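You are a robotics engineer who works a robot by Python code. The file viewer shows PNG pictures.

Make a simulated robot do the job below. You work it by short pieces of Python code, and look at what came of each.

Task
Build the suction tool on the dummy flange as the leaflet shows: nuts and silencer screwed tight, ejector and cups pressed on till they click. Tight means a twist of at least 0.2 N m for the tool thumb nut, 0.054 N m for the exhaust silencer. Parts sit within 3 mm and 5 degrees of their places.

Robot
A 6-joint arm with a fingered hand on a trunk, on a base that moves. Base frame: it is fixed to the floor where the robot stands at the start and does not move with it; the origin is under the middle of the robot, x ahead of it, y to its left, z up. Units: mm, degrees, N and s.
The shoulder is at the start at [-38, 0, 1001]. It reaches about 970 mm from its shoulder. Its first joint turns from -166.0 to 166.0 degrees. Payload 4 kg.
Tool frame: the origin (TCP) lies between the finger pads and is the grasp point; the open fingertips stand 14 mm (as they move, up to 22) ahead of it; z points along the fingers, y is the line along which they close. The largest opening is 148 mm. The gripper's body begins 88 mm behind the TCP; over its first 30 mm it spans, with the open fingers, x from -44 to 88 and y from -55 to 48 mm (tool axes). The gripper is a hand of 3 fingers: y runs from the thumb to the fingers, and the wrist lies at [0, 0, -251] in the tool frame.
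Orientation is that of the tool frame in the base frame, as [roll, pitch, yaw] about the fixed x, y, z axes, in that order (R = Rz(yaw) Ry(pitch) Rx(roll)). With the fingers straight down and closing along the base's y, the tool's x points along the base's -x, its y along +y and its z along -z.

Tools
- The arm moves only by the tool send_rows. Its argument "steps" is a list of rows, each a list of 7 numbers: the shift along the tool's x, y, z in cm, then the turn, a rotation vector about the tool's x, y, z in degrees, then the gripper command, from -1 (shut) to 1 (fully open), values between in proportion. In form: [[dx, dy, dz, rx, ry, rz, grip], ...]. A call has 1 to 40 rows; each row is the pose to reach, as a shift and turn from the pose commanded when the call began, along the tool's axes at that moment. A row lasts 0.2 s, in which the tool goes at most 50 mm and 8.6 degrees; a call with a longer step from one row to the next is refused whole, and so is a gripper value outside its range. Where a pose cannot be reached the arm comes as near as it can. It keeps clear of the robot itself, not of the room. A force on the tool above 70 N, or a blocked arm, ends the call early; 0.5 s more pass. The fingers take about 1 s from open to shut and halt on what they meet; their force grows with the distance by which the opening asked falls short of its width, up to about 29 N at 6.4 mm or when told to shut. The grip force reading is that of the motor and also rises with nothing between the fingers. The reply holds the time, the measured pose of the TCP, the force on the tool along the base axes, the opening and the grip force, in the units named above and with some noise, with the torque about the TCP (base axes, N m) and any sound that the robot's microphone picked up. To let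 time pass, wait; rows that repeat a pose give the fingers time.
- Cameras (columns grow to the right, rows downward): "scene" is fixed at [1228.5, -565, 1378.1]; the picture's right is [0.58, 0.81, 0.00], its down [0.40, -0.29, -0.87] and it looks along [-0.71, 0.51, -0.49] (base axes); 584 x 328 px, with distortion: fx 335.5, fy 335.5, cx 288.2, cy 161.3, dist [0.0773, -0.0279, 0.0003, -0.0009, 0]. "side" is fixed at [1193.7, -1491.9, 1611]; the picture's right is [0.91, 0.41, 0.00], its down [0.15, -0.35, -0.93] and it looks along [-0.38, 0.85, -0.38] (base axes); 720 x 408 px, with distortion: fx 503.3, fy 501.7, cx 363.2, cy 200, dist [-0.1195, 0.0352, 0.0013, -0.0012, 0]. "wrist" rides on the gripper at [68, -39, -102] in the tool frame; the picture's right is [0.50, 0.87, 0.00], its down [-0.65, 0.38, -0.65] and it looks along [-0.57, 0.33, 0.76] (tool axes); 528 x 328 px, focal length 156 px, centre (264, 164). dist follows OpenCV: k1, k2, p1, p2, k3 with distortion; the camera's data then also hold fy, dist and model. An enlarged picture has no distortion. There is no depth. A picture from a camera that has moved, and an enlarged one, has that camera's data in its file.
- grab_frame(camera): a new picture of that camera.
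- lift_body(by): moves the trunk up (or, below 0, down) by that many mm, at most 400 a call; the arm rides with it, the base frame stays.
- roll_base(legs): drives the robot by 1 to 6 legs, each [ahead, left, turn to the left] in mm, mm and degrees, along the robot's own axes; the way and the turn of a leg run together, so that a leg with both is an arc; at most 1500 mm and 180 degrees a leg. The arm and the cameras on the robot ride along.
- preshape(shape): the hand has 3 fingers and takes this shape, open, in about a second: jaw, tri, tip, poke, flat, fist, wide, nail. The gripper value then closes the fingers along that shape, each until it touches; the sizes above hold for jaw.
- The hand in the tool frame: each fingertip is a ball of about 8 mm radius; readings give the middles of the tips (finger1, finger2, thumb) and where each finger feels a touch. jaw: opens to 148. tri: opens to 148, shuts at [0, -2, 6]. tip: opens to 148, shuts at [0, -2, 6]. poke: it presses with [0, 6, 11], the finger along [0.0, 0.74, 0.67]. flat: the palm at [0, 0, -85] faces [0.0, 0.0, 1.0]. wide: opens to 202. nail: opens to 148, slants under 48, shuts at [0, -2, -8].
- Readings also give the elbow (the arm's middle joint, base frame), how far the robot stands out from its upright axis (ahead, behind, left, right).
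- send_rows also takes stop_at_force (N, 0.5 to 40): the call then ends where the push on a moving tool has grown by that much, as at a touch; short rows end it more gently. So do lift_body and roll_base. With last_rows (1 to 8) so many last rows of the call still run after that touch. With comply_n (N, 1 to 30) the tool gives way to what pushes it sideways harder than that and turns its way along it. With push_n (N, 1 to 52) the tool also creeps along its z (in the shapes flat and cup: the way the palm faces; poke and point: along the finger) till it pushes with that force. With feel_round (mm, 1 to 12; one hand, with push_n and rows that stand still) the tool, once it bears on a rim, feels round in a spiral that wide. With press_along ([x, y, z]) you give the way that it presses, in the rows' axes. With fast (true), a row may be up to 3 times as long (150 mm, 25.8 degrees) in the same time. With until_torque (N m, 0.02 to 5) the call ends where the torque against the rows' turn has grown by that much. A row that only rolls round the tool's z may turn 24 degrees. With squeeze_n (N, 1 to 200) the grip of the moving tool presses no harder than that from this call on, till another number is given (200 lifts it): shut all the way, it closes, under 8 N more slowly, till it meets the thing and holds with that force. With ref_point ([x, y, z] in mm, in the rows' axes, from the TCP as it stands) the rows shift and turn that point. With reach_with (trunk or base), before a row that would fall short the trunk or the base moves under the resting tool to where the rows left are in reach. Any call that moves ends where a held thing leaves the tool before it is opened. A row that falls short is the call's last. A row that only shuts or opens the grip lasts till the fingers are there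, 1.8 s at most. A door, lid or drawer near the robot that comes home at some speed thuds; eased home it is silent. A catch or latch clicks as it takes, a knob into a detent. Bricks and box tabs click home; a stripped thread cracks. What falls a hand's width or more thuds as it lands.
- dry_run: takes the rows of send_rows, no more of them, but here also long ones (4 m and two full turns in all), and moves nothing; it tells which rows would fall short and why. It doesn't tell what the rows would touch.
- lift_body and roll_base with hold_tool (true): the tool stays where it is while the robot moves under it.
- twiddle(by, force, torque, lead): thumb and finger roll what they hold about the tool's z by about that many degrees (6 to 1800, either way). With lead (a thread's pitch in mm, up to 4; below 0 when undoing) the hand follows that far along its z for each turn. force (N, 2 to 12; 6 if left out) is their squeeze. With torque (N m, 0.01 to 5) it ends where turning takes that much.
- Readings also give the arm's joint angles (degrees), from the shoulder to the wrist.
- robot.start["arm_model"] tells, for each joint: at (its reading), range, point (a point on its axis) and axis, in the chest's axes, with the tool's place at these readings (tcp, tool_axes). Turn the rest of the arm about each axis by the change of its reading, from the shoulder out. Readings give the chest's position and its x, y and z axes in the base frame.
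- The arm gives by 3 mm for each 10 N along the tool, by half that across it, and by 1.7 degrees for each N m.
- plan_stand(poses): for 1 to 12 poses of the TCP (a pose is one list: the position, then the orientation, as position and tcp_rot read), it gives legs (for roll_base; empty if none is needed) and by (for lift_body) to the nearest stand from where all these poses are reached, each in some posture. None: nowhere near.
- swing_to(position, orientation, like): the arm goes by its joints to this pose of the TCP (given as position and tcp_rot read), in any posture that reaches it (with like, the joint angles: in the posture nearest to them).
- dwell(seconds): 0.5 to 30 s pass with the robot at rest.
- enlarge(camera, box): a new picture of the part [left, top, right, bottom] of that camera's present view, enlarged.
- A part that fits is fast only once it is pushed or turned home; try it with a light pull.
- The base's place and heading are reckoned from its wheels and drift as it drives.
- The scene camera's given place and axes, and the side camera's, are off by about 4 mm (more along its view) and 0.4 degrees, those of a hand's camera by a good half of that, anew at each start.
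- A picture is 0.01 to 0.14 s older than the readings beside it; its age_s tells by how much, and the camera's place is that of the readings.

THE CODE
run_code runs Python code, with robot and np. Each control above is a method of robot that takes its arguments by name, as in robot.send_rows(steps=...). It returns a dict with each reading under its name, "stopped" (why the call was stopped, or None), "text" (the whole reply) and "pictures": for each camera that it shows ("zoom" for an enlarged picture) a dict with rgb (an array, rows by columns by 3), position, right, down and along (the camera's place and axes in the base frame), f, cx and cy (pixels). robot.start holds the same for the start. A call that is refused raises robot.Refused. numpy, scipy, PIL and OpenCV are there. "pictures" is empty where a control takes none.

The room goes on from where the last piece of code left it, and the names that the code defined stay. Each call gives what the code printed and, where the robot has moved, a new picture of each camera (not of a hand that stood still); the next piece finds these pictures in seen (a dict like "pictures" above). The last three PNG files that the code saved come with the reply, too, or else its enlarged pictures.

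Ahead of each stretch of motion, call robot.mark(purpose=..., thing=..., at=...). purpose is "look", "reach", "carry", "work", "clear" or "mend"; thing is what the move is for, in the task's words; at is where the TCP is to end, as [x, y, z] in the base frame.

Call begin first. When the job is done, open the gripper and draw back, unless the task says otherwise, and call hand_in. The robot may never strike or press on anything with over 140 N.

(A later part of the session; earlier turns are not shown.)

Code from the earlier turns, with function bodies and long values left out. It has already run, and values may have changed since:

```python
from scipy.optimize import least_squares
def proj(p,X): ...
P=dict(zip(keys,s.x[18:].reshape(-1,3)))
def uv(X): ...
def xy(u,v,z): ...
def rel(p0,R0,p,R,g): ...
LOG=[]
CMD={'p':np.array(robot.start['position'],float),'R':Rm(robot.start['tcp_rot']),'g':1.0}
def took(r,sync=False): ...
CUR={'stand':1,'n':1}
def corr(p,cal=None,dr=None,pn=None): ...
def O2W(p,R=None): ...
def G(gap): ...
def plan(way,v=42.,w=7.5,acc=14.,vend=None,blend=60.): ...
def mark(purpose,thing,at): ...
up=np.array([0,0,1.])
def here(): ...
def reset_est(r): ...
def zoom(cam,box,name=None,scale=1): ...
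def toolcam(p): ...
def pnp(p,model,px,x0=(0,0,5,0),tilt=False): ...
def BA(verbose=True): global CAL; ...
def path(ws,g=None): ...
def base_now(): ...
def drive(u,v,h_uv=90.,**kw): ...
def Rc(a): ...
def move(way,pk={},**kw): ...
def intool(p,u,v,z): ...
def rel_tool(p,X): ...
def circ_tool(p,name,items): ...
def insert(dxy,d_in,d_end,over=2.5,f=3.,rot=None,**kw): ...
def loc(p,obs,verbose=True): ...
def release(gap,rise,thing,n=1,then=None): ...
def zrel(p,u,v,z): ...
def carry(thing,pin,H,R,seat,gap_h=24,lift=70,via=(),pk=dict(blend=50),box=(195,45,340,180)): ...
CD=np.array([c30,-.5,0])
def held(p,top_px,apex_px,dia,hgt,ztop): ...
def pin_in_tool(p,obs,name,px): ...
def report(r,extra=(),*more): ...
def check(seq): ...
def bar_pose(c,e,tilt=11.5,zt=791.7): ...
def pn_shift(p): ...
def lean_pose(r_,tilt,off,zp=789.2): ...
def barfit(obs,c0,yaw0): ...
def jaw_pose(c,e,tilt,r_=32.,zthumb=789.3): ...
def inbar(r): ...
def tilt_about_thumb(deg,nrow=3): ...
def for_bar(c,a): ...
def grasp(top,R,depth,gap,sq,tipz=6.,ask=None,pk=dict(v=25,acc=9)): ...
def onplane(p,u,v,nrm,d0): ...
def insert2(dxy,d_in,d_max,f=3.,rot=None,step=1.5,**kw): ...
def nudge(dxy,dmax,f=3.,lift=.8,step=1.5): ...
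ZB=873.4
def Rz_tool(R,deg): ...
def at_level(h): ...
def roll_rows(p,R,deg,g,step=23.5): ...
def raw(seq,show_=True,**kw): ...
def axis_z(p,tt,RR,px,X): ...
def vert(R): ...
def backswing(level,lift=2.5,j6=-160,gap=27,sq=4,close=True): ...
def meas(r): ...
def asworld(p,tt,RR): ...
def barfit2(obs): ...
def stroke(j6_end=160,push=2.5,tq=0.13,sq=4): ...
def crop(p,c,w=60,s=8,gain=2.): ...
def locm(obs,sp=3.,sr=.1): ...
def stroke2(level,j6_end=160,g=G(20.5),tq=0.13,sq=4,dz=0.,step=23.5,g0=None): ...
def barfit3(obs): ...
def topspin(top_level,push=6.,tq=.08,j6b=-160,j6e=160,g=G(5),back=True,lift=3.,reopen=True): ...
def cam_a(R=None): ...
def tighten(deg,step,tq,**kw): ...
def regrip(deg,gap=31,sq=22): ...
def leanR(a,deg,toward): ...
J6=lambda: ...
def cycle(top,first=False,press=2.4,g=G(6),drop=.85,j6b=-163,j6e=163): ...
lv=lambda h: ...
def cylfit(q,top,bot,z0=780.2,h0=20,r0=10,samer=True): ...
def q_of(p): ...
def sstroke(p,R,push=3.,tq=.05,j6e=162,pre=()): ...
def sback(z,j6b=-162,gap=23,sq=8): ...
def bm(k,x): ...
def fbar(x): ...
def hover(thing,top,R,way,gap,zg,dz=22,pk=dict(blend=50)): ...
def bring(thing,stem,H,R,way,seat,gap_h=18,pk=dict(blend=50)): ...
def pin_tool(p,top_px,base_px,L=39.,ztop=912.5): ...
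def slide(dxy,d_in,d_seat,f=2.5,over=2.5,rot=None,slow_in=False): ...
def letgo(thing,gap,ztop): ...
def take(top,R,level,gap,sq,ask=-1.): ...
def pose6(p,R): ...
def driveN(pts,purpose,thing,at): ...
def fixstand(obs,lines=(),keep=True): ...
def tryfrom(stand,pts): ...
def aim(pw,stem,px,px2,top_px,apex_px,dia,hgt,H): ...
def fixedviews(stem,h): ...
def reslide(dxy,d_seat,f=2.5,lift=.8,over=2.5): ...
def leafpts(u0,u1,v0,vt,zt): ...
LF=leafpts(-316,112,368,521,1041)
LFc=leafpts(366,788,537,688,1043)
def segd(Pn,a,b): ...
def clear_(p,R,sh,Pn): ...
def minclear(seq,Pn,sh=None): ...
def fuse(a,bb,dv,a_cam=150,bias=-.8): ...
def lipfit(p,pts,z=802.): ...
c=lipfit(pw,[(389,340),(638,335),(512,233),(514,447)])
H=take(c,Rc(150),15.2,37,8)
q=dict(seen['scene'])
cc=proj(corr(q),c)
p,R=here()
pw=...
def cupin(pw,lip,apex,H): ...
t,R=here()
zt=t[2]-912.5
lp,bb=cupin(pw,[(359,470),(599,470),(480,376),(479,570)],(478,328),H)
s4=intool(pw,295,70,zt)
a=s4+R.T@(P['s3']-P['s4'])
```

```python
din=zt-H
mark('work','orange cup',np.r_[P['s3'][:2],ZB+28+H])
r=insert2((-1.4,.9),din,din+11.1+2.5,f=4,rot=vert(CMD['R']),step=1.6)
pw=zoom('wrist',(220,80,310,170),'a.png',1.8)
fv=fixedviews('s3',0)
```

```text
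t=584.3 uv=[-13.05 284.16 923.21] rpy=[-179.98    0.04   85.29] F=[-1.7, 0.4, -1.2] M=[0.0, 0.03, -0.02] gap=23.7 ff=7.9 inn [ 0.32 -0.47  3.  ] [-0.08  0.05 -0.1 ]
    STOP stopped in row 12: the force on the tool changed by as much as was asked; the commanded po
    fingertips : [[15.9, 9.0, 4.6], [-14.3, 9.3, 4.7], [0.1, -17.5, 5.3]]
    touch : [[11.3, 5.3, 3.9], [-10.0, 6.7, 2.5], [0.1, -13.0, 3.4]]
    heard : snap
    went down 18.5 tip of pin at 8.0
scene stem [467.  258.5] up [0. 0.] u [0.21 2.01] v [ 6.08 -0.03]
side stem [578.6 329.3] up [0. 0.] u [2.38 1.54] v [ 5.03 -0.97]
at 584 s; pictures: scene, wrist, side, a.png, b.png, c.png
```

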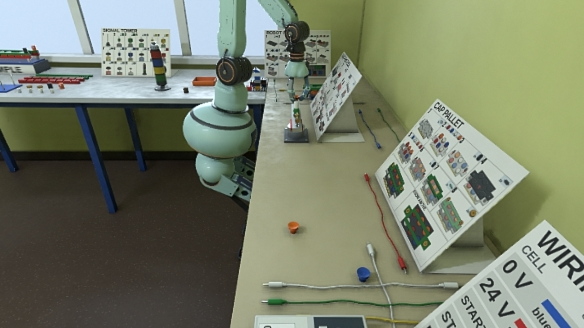

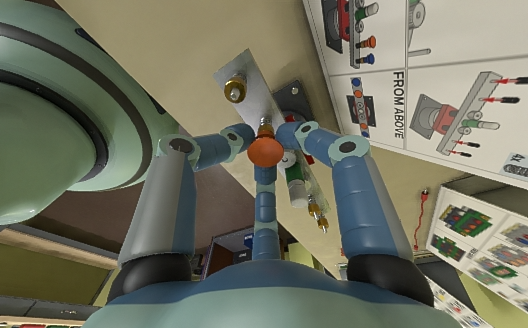

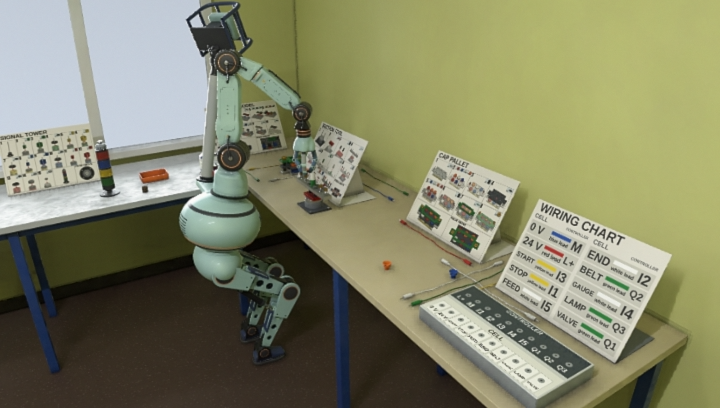

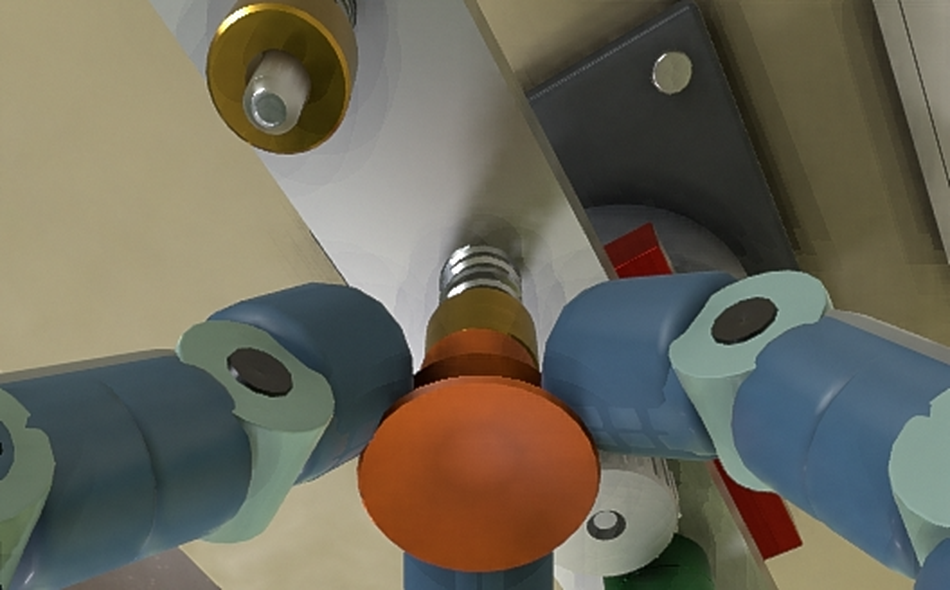

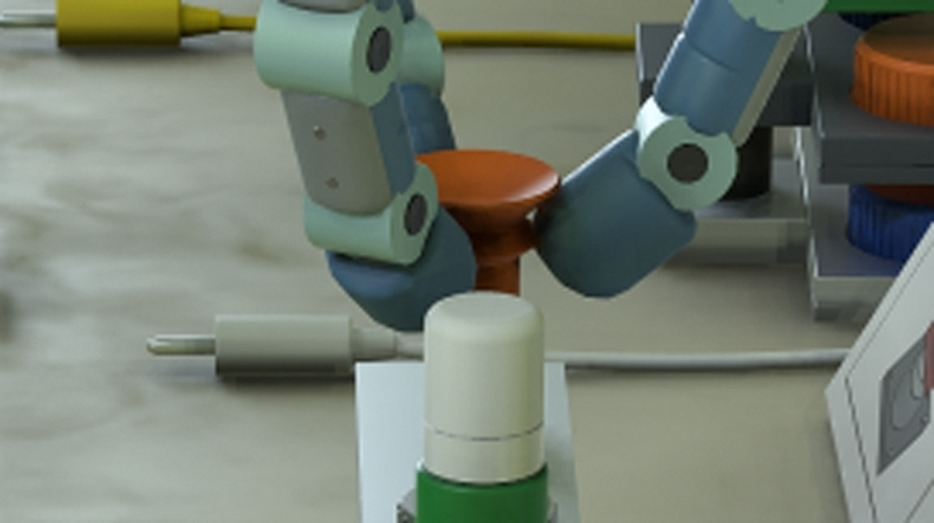

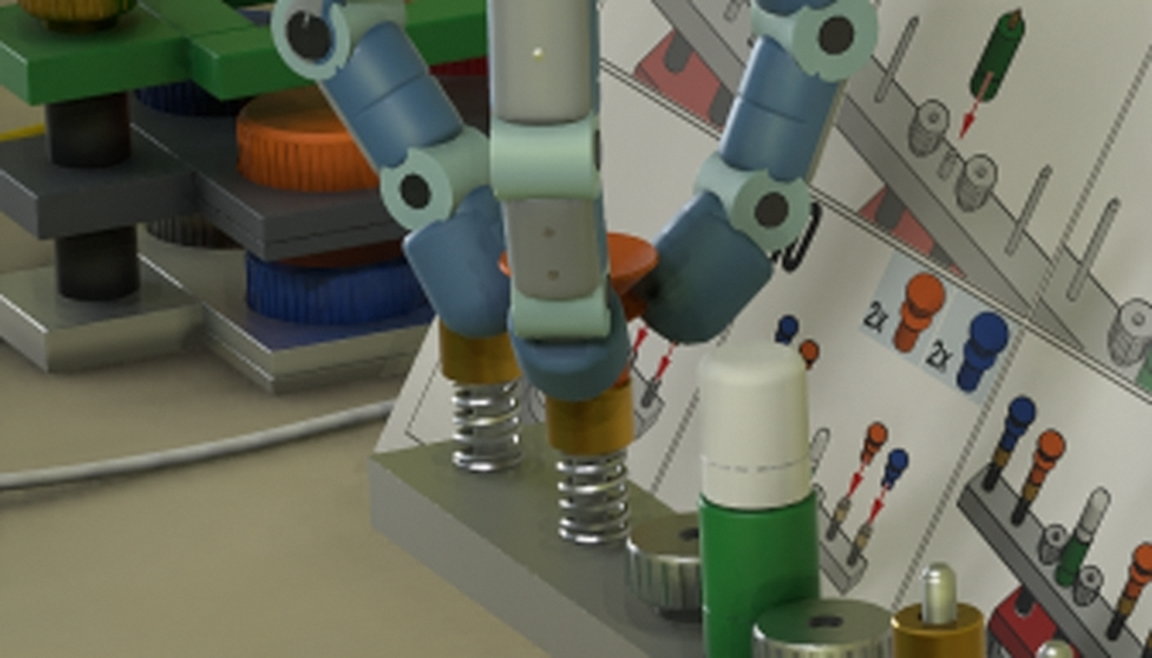

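```python
def pullcheck(thing,d=1.1):
    p0,R,g=CMD['p'].copy(),CMD['R'],CMD['g']; mark('work',thing,here()[0]+up*d)
    r=robot.send_rows(steps=[[float(x) for x in rel(p0,R,p0+up*d,R,g)]]*3); took(r); CMD['p']=p0+up*d
    print(r['time_s'],r['position'],r['ft_force'],r.get('mean force'),r.get('heard'),r['stopped']); return r
r=pullcheck('orange cup',1.0)
```

```text
585.0 [146.5, 244.1, 924.0] [-1.9, 2.1, -2.0] [-2.11, 2.1, -2.38] None None
at 585 s; pictures: scene, wrist, side
```

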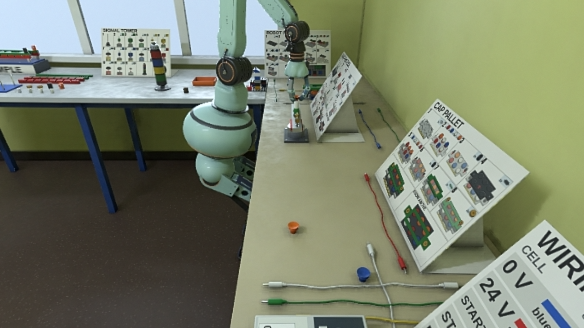

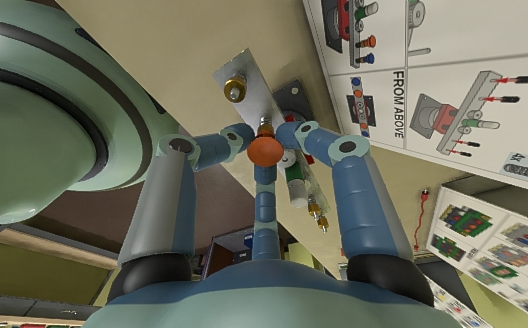

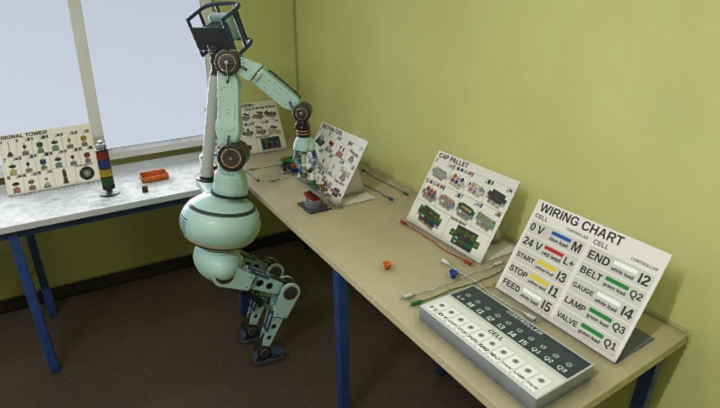

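```python
letgo('orange cup',36,965)
z2=zoom('side',(300,168,334,198),'c.png',1.2)
for st in [(475,-115,90),(450,-112,90),(420,-105,90),(400,-98,90)]:
    print(st)
    for nm,pts in dict(s4=[((200,300,970),150),((-58,285,968),120),((-58,285,922),120)],blueA=[((804,405,900),150),((804,405,801),150)]).items():
        print('  ',nm,tryfrom(np.array(st),pts)[:150])
```

```text
t=587.5 uv=[-12.83 284.23 965.17] rpy=[-179.97    0.05   85.29] F=[-0.8, -1.1, 1.3] M=[0.04, -0.01, -0.01] gap=37.8 ff=0.1 inn [ 0.71 -0.21  0.48] [-0.02  0.03  0.  ] rows 5
(475, -115, 90)
   s4 every row is in reach
   blueA every row is in reach
(450, -112, 90)
   s4 every row is in reach
   blueA every row is in reach
(420, -105, 90)
   s4 every row is in reach
   blueA every row is in reach
(400, -98, 90)
   s4 every row is in reach
   blueA every row is in reach
at 588 s; pictures: scene, wrist, side, c.png
```

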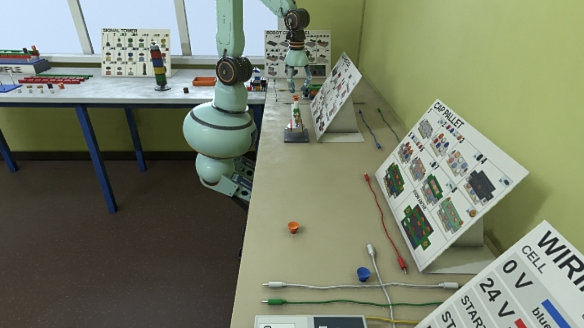

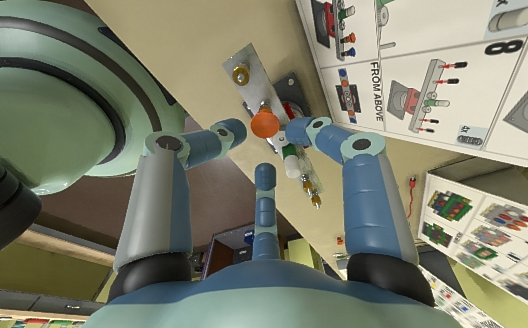

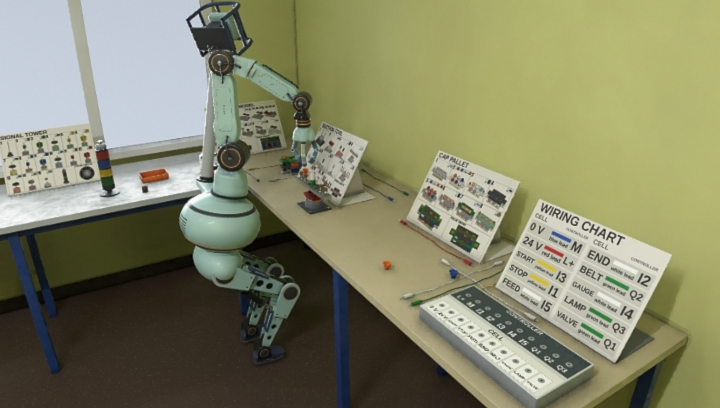

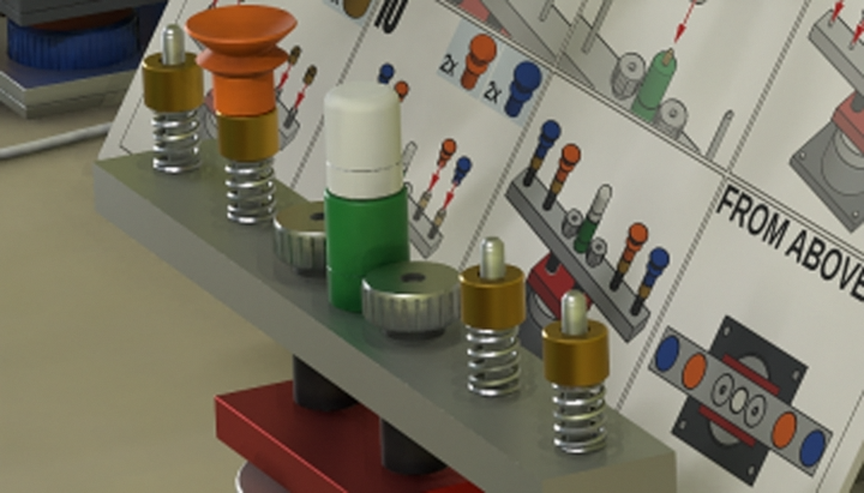

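```python
r=driveN([(430,-120,90)],'reach','orange cup',xy(560,105,965))
print(uv(here()[0]))
pw=zoom('wrist',(0,0,528,328),'a.png',1.8)
```

```text
[[-173.8 -573.3    1.1]]
t=593.1 uv=[541.07 112.19 965.85] rpy=[-179.98    0.11   86.24] F=[0.3, -0.1, -0.2] M=[-0.04, -0.05, -0.01] gap=37.8 ff=0.0
    joint angles : [29.5, -18.3, 0.0, 131.9, 6.5, 56.8, 26.5]
    robot x, y, heading : [273.8, -331.9, 55.3]
base uv [ 420.4  -116.29    0.  ] 89.9225511368826
[541.07 112.19 965.85]
at 593 s; pictures: scene, wrist, side, a.png
```

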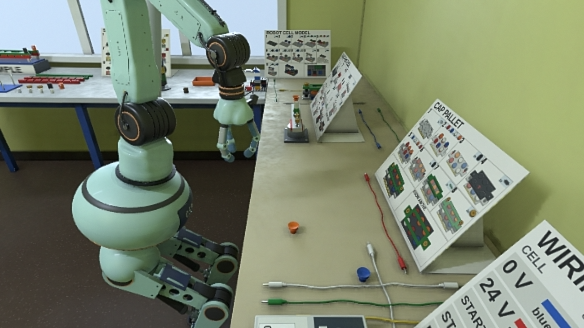

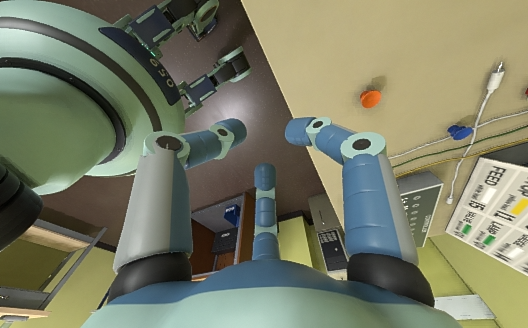

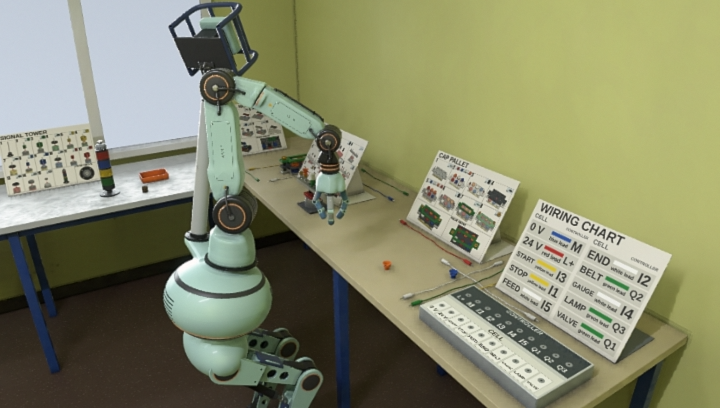

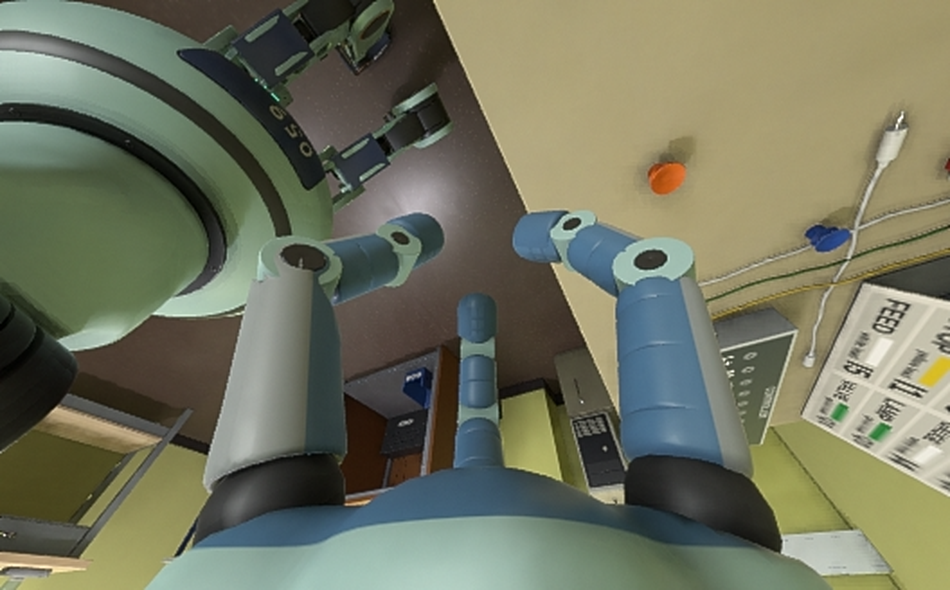

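```python
fixstand([(pw,{'orangeA':(667,179),'blueA':(832,240)})],lines=[(pw,(434,2),1,130),(pw,(584,340),1,130)])
cA=zrel(pw,667,179,802); print(uv(cA),uv(zrel(pw,832,240,802)))
pw=hover('orange cup',cA,Rc(150),[],38,780.2+6+15.2,dz=24)
```

```text
drift [ 6.21 -2.55  0.15] -> [ 14.45 -11.88   0.56] res max 1.2 last pn [0.01 0.02 0.05]
[648.43 256.06 802.  ] [802.91 405.26 802.  ]
t=595.3 uv=[649.21 255.44 824.79] rpy=[-179.92    0.15   85.59] F=[0.0, -0.9, -0.4] M=[0.06, 0.0, -0.01] gap=39.0 ff=0.0 inn [ 0.45 -1.54 -0.98] [-0.19  0.12  0.26] rows 11
    joint angles : [29.7, 18.4, 0.0, 110.8, 8.3, 41.3, 24.6]
at 595 s; pictures: scene, wrist, side, a.png
```

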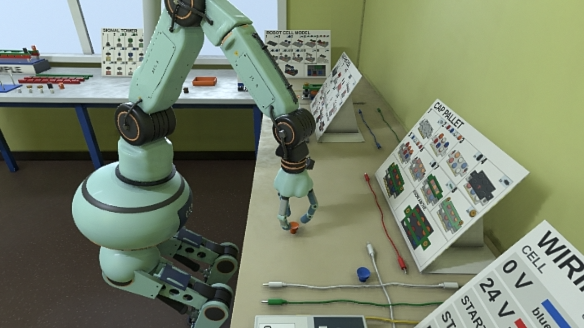

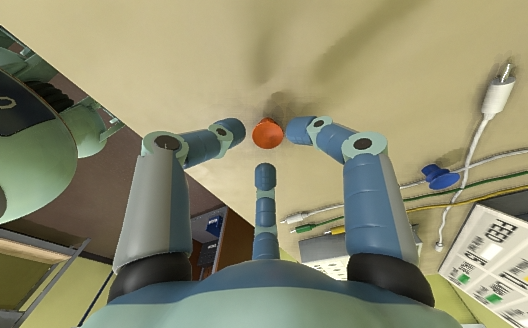

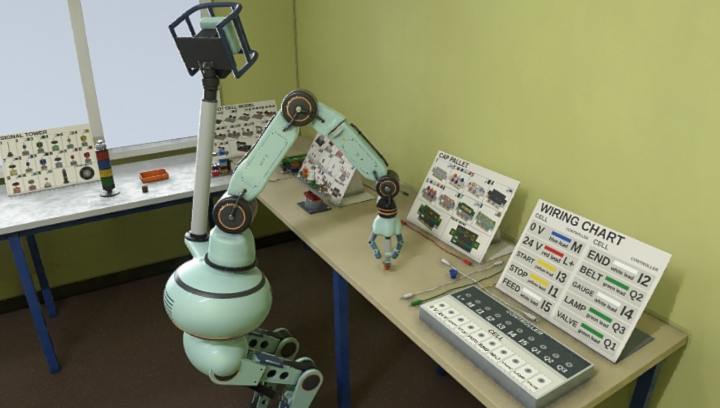

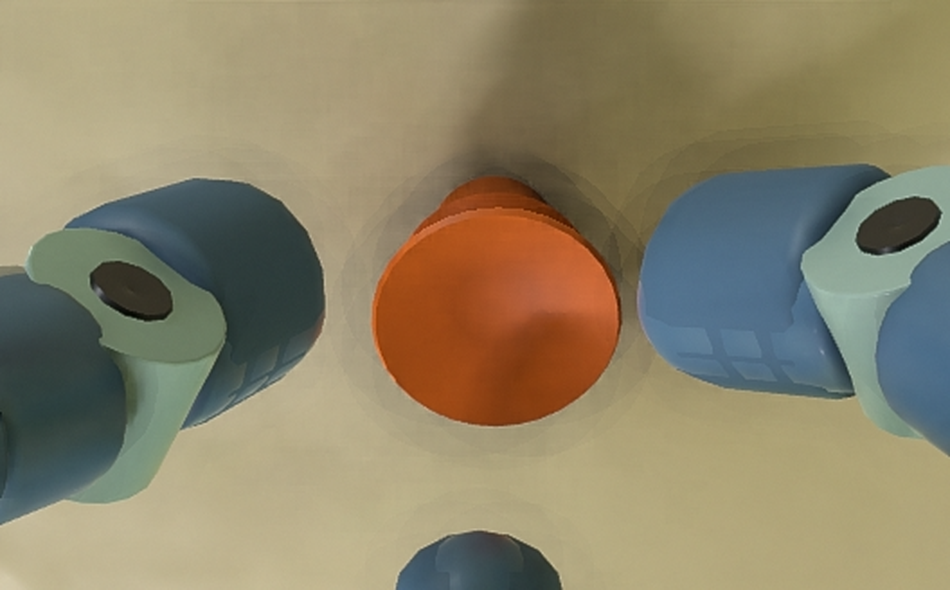

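```python
c=lipfit(pw,[(372,317),(622,314),(495,208),(497,426)])
fixstand([(pw,{'orangeA':tuple(proj(corr({**pw,'pid':-1}),c))})]); c=lipfit(pw,[(372,317),(622,314),(495,208),(497,426)])
H=take(c,Rc(150),15.2,37,8); print(H)
r=LOG[-1]; assert len(r.get('touch',[]))==3 and 20<r['finger_gap']<26
p,R=here()
pw=bring('orange cup','s2',H,Rc(150),[(p+up*70,R,None),(xy(350,280,965),Rc(150),None)],28,gap_h=8)
fv=fixedviews('s2',8)
```

```text
lip [649.78 257.48 802.  ] dia 28.7 [-0. -0.  0.  0.]
drift [ 14.45 -11.88   0.56] -> [ 13.53 -11.04   0.55] res max 1.2 last pn [-0.03 -0.35 -0.06]
lip [648.63 257.6  802.  ] dia 28.7 [-0. -0.  0.  0.]
   resid [-0.09 -0.07]
t=598.1 uv=[648.68 257.53 801.55] rpy=[-179.98    0.03   85.31] F=[-0.2, -0.3, 0.2] M=[0.02, 0.02, -0.03] gap=24.1 ff=7.9 inn [ 0.   -0.2   0.36] [-0.08  0.06 -0.27] rows 3
    mean force : [0.15, -0.02, -0.09]
    fingertips : [[15.8, 9.0, 4.7], [-16.3, 9.2, 5.7], [0.3, -18.7, 5.2]]
    touch : [[11.1, 5.7, 4.1], [-11.3, 5.9, 3.9], [0.5, -13.2, 3.3]]
21.354693534675903
t=602.2 uv=[130.21 283.41 941.12] rpy=[-179.95    0.03   85.51] F=[1.3, 0.4, 0.0] M=[0.0, -0.01, 0.01] gap=24.0 ff=8.3 inn [-1.03 -0.52 -1.35] [-0.04  0.07  0.16] rows 20
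    fingertips : [[14.6, 9.2, 5.1], [-16.0, 7.8, 4.7], [0.3, -18.7, 5.2]]
    touch : [[10.1, 5.9, 4.1], [-10.6, 6.0, 3.6], [0.1, -13.0, 3.4]]
    joint angles : [-36.9, 18.3, 0.0, 89.5, -7.5, 63.4, 99.9]
scene stem [466.2 285.6] up [  0.7 -50.6] u [0.25 2.43] v [ 6.68 -0.04]
side stem [578.6 351.7] up [ -1.7 -44. ] u [2.66 1.72] v [ 5.23 -1.08]
at 602 s; pictures: scene, wrist, side, a.png, b.png, c.png
```

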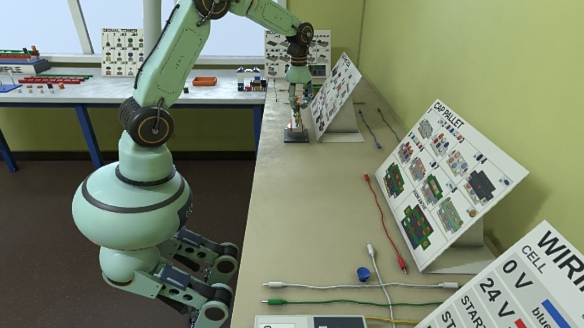

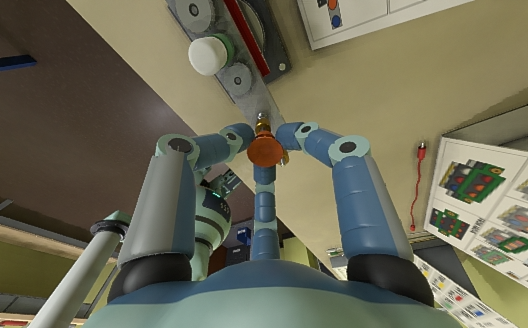

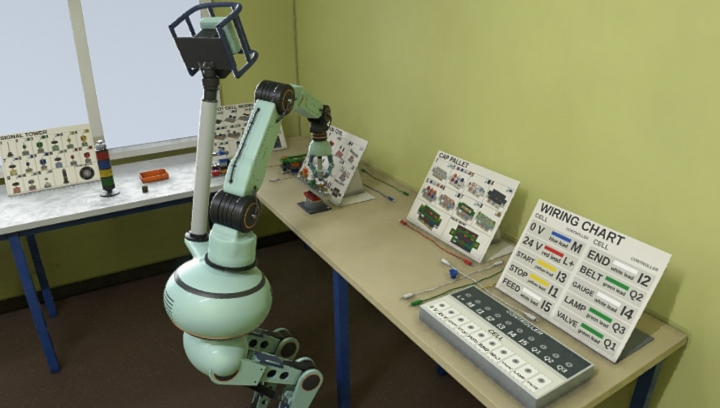

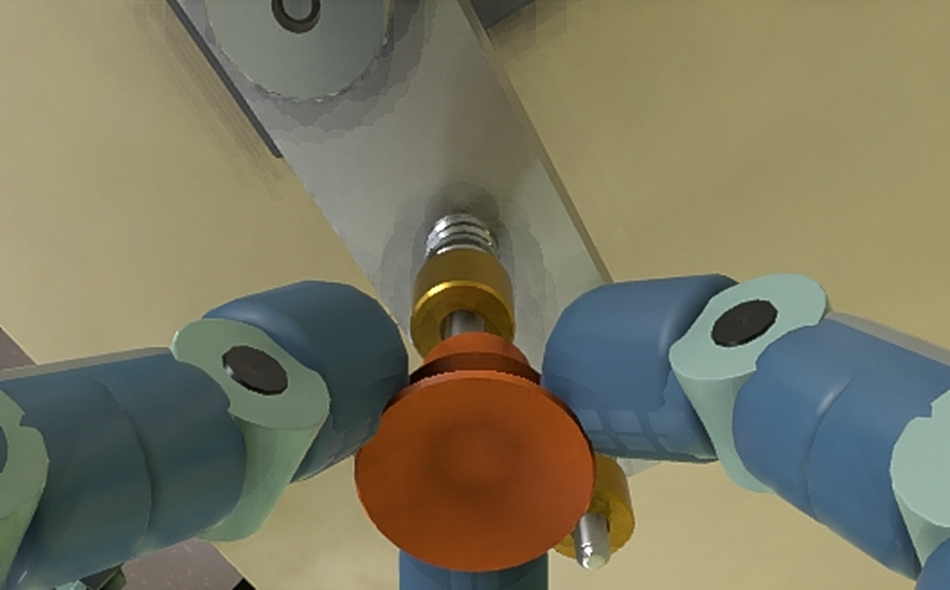

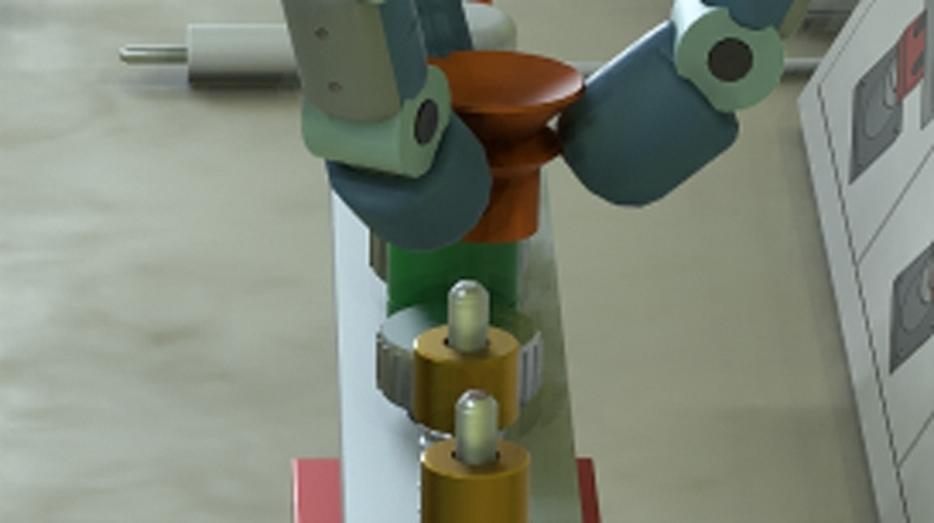

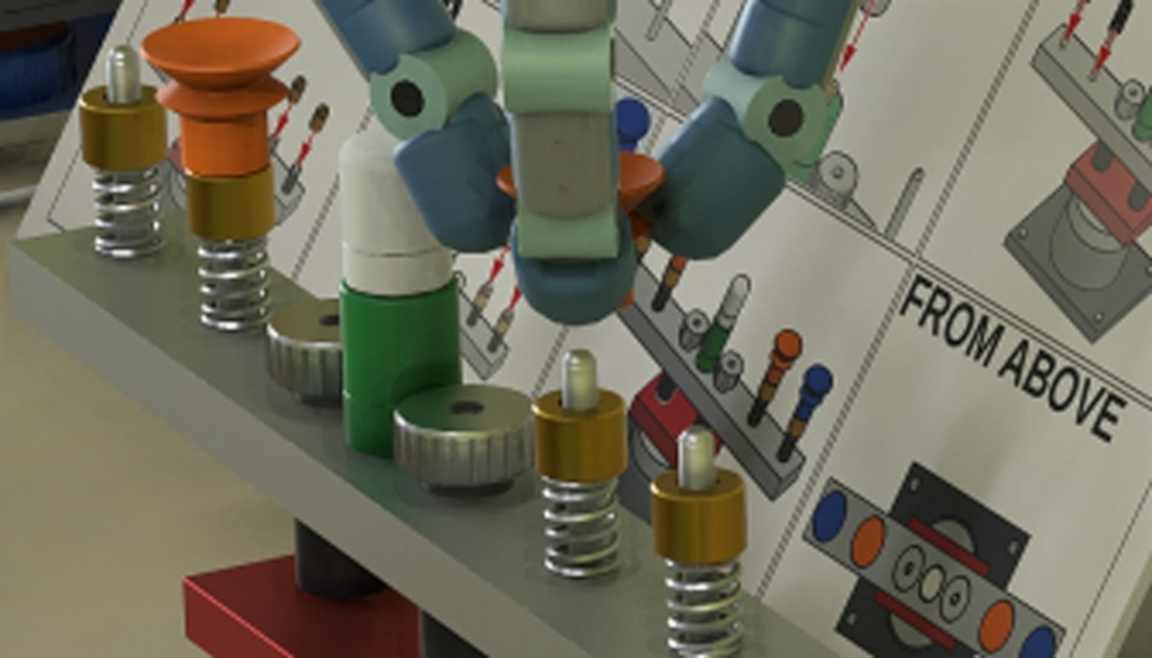

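```python
t,R=here(); zt=t[2]-912.5
lp,bb=cupin(pw,[(355,470),(595,470),(475,371),(475,571)],(476,333),H)
s1=intool(pw,594,561,zt); a=s1+R.T@(P['s2']-P['s1']); print('stem',a,'shaft',intool(pw,462,328,zt+11))
dxy=fuse(a,bb,-2.4)
pz=zoom('wrist',(245,120,290,170),'a.png',1.8)
```

```text
lip [-1.12 -0.05 14.85] neck [-1.34  0.39 21.35]
stem [-2.59 -0.57 28.64] shaft [-3.27 -0.74 39.62]
lat -1.46 along -1.4 -2.279595566458868 uv [ 0.87 -2.18]
at 602 s; pictures: a.png
```

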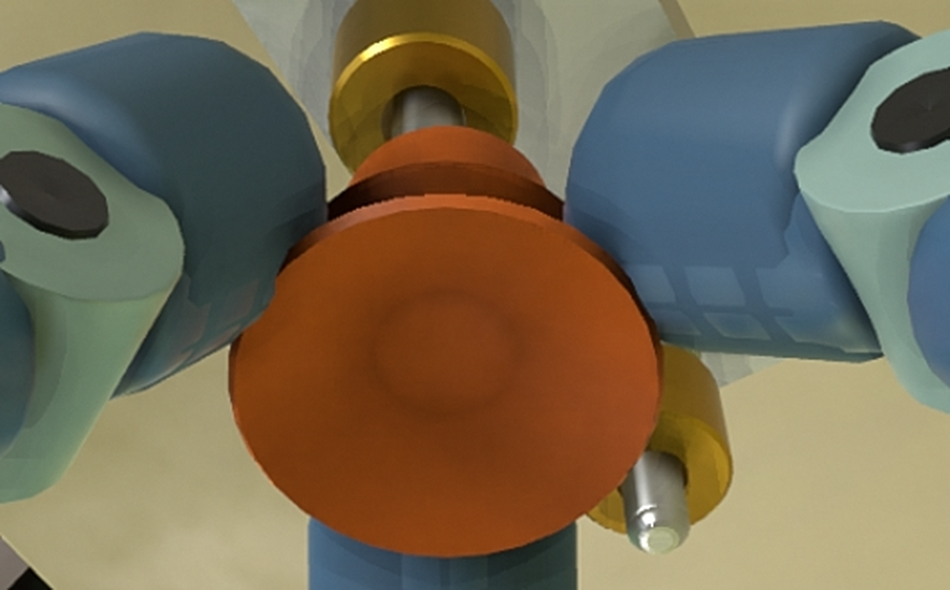

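```python
din=zt-H
mark('work','orange cup',np.r_[P['s2'][:2],ZB+28+H])
r=insert2((-2.55,-.45),din,din+11.1+2.5,f=4,rot=vert(CMD['R']),step=1.6)
if r.get('heard'): r=pullcheck('orange cup',1.2)
pw=zoom('wrist',(220,80,310,170),'a.png',1.8)
fv=fixedviews('s2',0)
```

```text
t=605.4 uv=[131.35 281.22 922.19] rpy=[-179.94   -0.02   85.53] F=[0.7, -0.1, 1.3] M=[0.0, -0.02, -0.03] gap=24.1 ff=7.8 inn [0.87 0.13 1.83] [0.06 0.12 0.05]
    STOP stopped in row 12: the force on the tool changed by as much as was asked; the commanded po
    fingertips : [[14.6, 9.2, 5.1], [-14.3, 8.6, 5.2], [-0.8, -18.0, 5.0]]
    touch : [[11.1, 5.6, 4.4], [-10.8, 5.5, 3.4], [0.3, -13.1, 3.0]]
    heard : snap
    went down 18.9 tip of pin at 7.3
606.1 [259.7, 168.4, 923.1] [-1.4, 0.3, -0.4] [-0.3, 0.1, -1.5] None None
scene stem [466.2 260.9] up [0. 0.] u [0.25 2.43] v [ 6.68 -0.04]
side stem [576.5 331.1] up [0. 0.] u [2.66 1.72] v [ 5.23 -1.08]
at 606 s; pictures: scene, wrist, side, a.png, b.png, c.png
```

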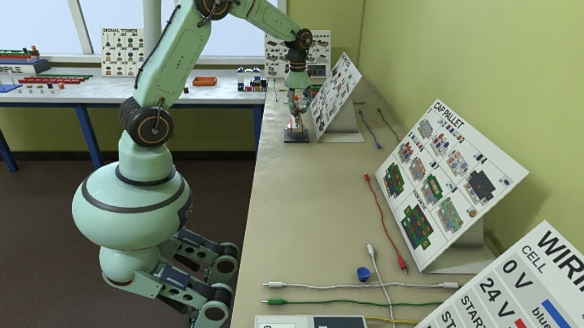

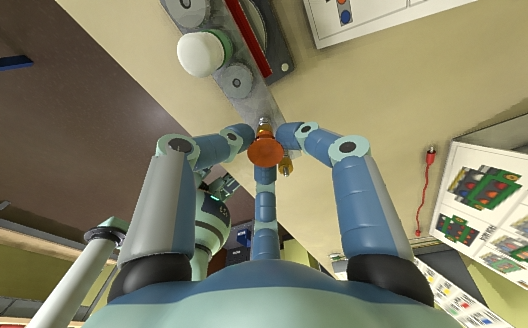

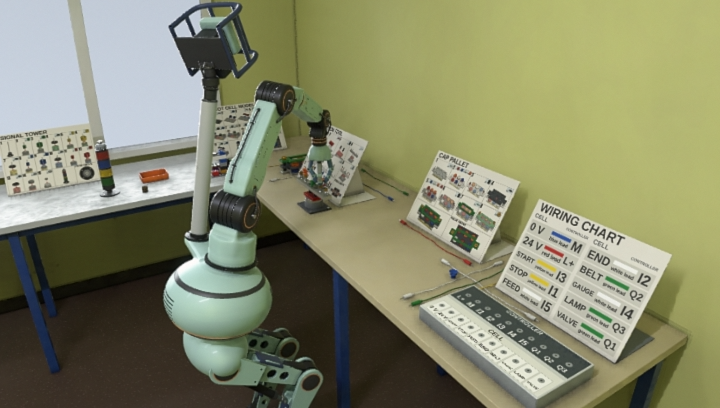

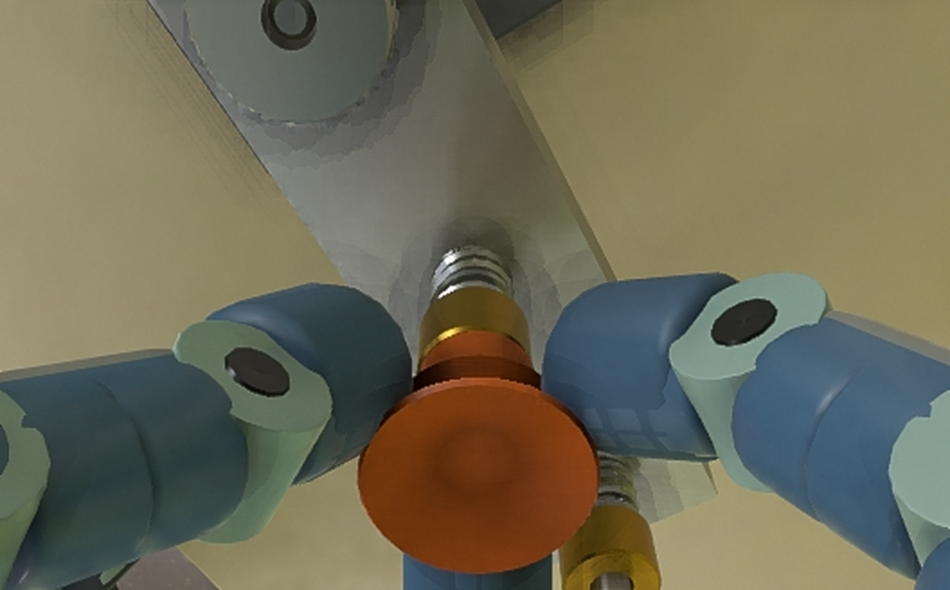

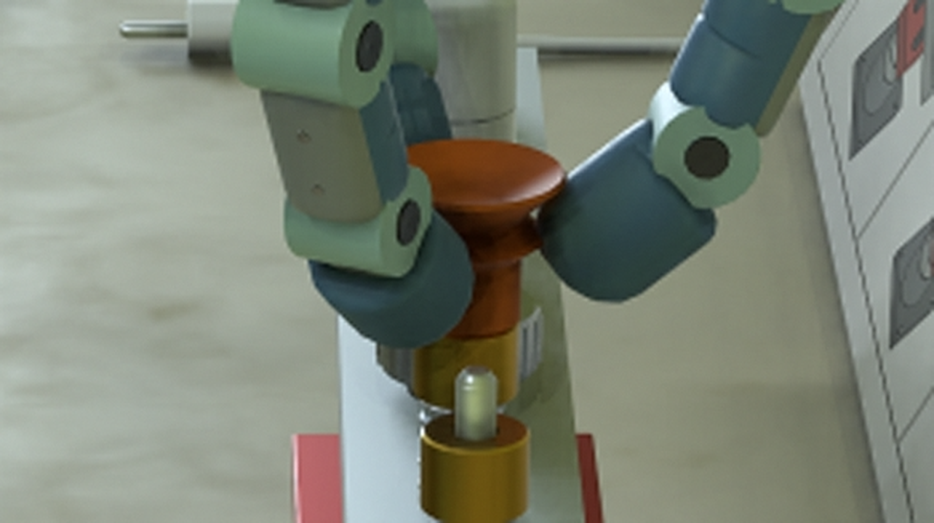

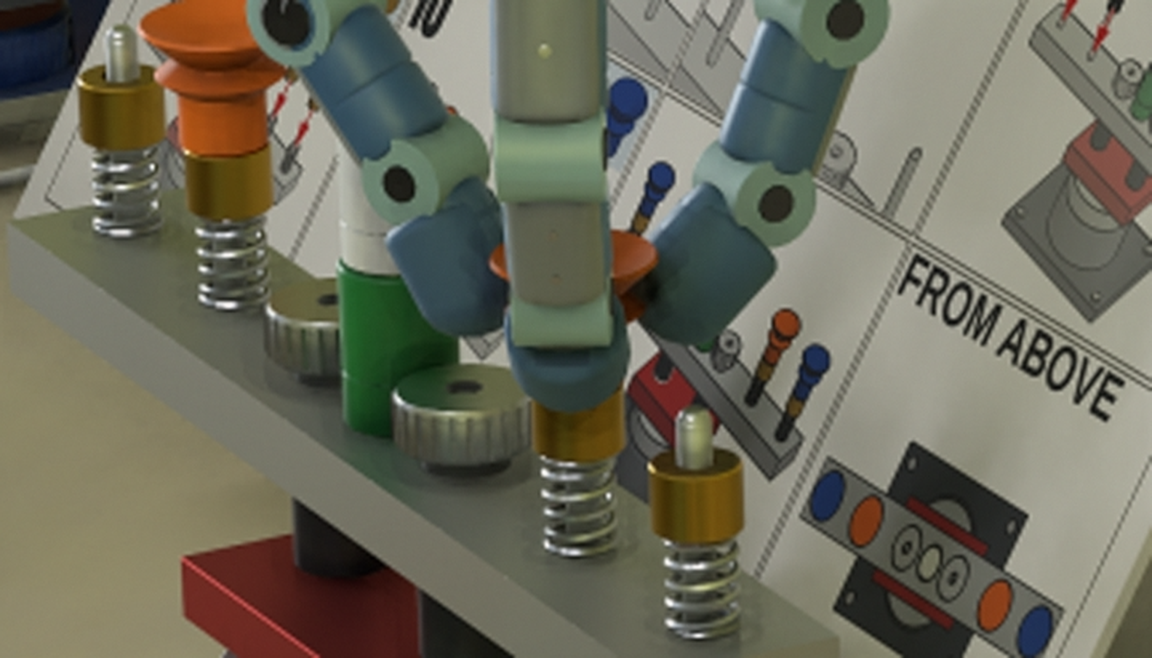

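```python
letgo('orange cup',36,960)
z2=zoom('side',(300,165,334,198),'c.png',1.2)
pw=hover('blue cup',np.r_[P['blueA'][:2],802],Rc(120),[(xy(450,335,950),Rc(135),G(38))],38,780.2+6+15.2,dz=24)
```

```text
t=608.1 uv=[131.26 281.57 960.62] rpy=[-179.92   -0.04   85.56] F=[-0.1, -0.5, 0.7] M=[0.02, 0.0, 0.02] gap=37.0 ff=0.0 inn [0.41 1.09 1.72] [0.05 0.06 0.08] rows 5
t=612.6 uv=[804.9 405.  826.6] rpy=[179.96  -0.45  55.37] F=[-0.6, 0.9, -0.3] M=[-0.01, -0.04, -0.02] gap=38.6 ff=0.0 inn [ 1.07 -0.07  1.98] [ 0.34 -0.29 -0.03] rows 22
    joint angles : [35.5, 48.5, 0.0, 53.6, 7.1, 68.5, 52.8]
at 613 s; pictures: scene, wrist, side, c.png, a.png
```

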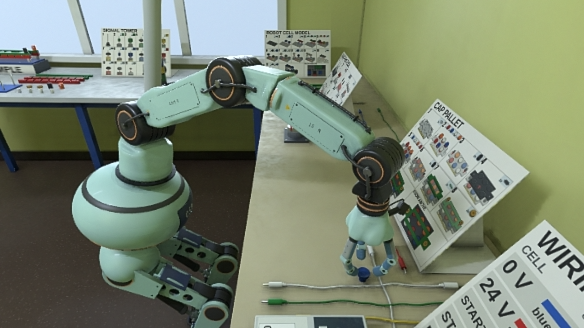

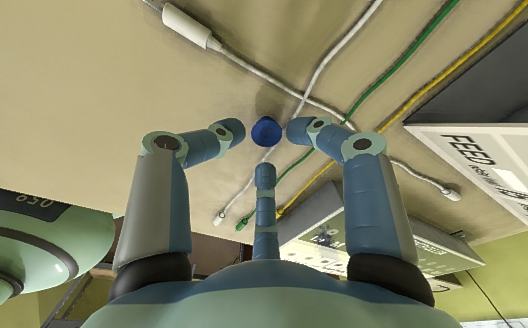

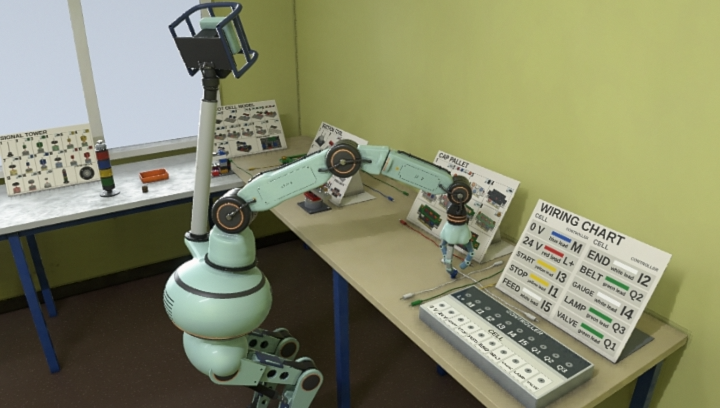

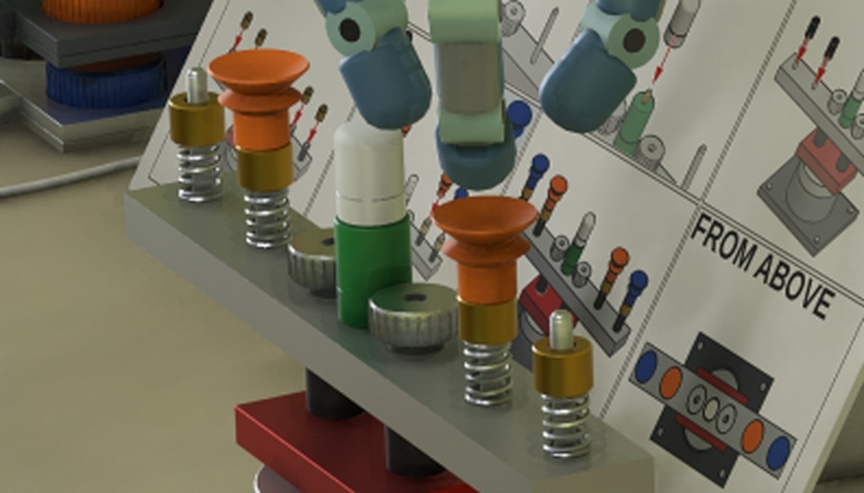

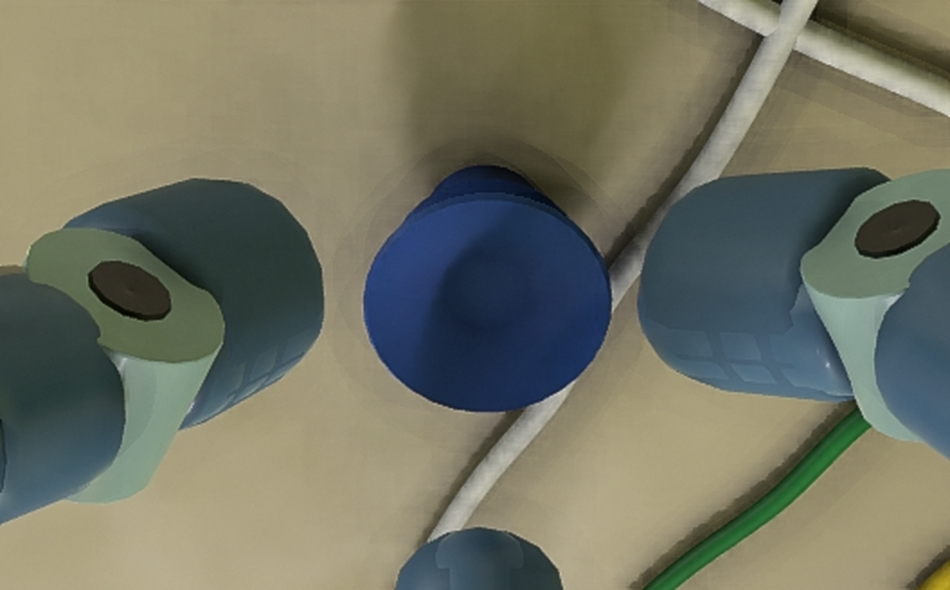

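```python
c=lipfit(pw,[(363,303),(612,300),(486,193),(488,412)])
for px in((700,190),(625,270),(745,110)):
    print((uv(zrel(pw,*px,784))-uv(c))[:2].round())
H=take(c,Rc(120),15.2,36,8); print(H)
r=LOG[-1]; assert len(r.get('touch',[]))==3 and 20<r['finger_gap']<26
p,R=here()
way=[(p+up*70,R,None),(xy(330,310,972),Rc(120),None),(xy(60,290,976),Rc(120),None)]
tp=P['s4']+up*(H+8)
seq=plan(way+[(tp+up*22,R,None),(tp,R,None)],blend=50); print(len(seq),check(seq),minclear(seq,LF),minclear(seq,LFc))
print([uv(O2W(s[0])).round() for s in seq[-9:]])
```

```text
lip [805.13 406.93 802.  ] dia 28.7 [ 0.  0. -0. -0.]
[20. 19.]
[18.  5.]
[18. 29.]
   resid [-0.14 -0.98]
t=615.1 uv=[805.14 406.95 801.94] rpy=[179.94  -0.    55.39] F=[0.3, 0.2, 1.3] M=[-0.02, 0.01, 0.04] gap=22.8 ff=8.2 inn [0.04 0.03 1.24] [-0.09 -0.14 -0.04] rows 3
    mean force : [-0.35, -0.05, 0.19]
    fingertips : [[15.6, 9.5, 4.9], [-15.9, 9.5, 4.5], [0.3, -16.7, 5.3]]
    touch : [[10.6, 8.1, 2.9], [-11.4, 6.1, 4.5], [0.2, -12.4, 4.3]]
21.73949753239242
27 every row is in reach ({'tips': 122, 'knuckles': 120, 'body': 148, 'cam': 116, 'forearm': 239}, 689, array([ 429., -156., 1000.])) ({'tips': 103, 'knuckles': 94, 'body': 122, 'cam': 89, 'forearm': 211}, 689, array([ 429., -156., 1000.]))
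[array([165., 298., 974.]), array([124., 295., 975.]), array([ 83., 292., 975.]), array([ 42., 289., 974.]), array([  2., 288., 970.]), array([-32., 286., 967.]), array([-55., 285., 962.]), array([-58., 285., 948.]), array([-58., 285., 942.])]
at 615 s; pictures: scene, wrist, side
```

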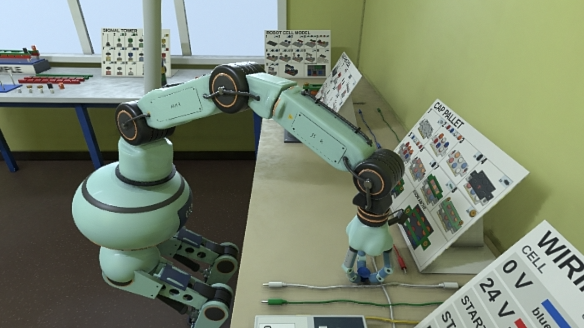

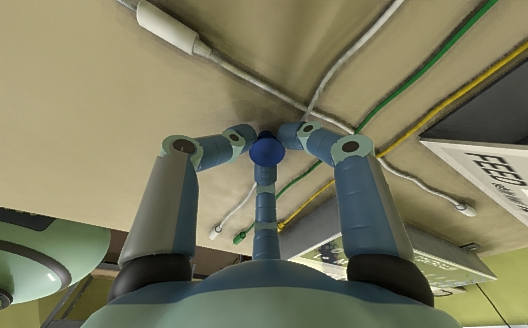

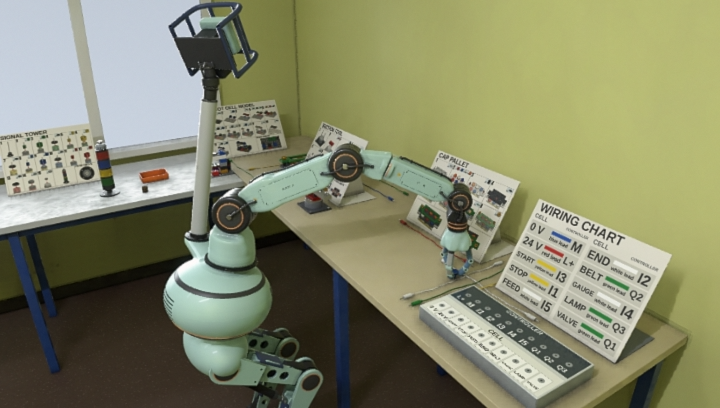

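```python
pw=bring('blue cup','s4',H,Rc(120),way,28,gap_h=8)
fv=fixedviews('s4',8)
```

```text
t=620.9 uv=[-58.64 286.2  943.21] rpy=[-179.97    0.19   55.42] F=[-0.6, -0.4, 0.7] M=[0.0, 0.0, 0.0] gap=22.2 ff=7.6 inn [-0.08  2.03  1.42] [-0.19  0.18  0.02] rows 28
    fingertips : [[15.6, 9.5, 4.9], [-15.9, 9.3, 5.4], [-0.1, -16.0, 5.5]]
    touch : [[12.1, 7.7, 3.6], [-11.7, 7.4, 3.3], [0.1, -10.5, 3.5]]
    joint angles : [-50.6, 42.8, 0.0, 48.8, -8.5, 81.5, 141.6]
scene stem [468.1 281.4] up [  0.5 -45.9] u [0.2 1.9] v [ 5.92 -0.03]
side stem [580.8 352.8] up [ -2.2 -41.4] u [2.31 1.49] v [ 4.97 -0.94]
at 621 s; pictures: scene, wrist, side, a.png, b.png, c.png
```

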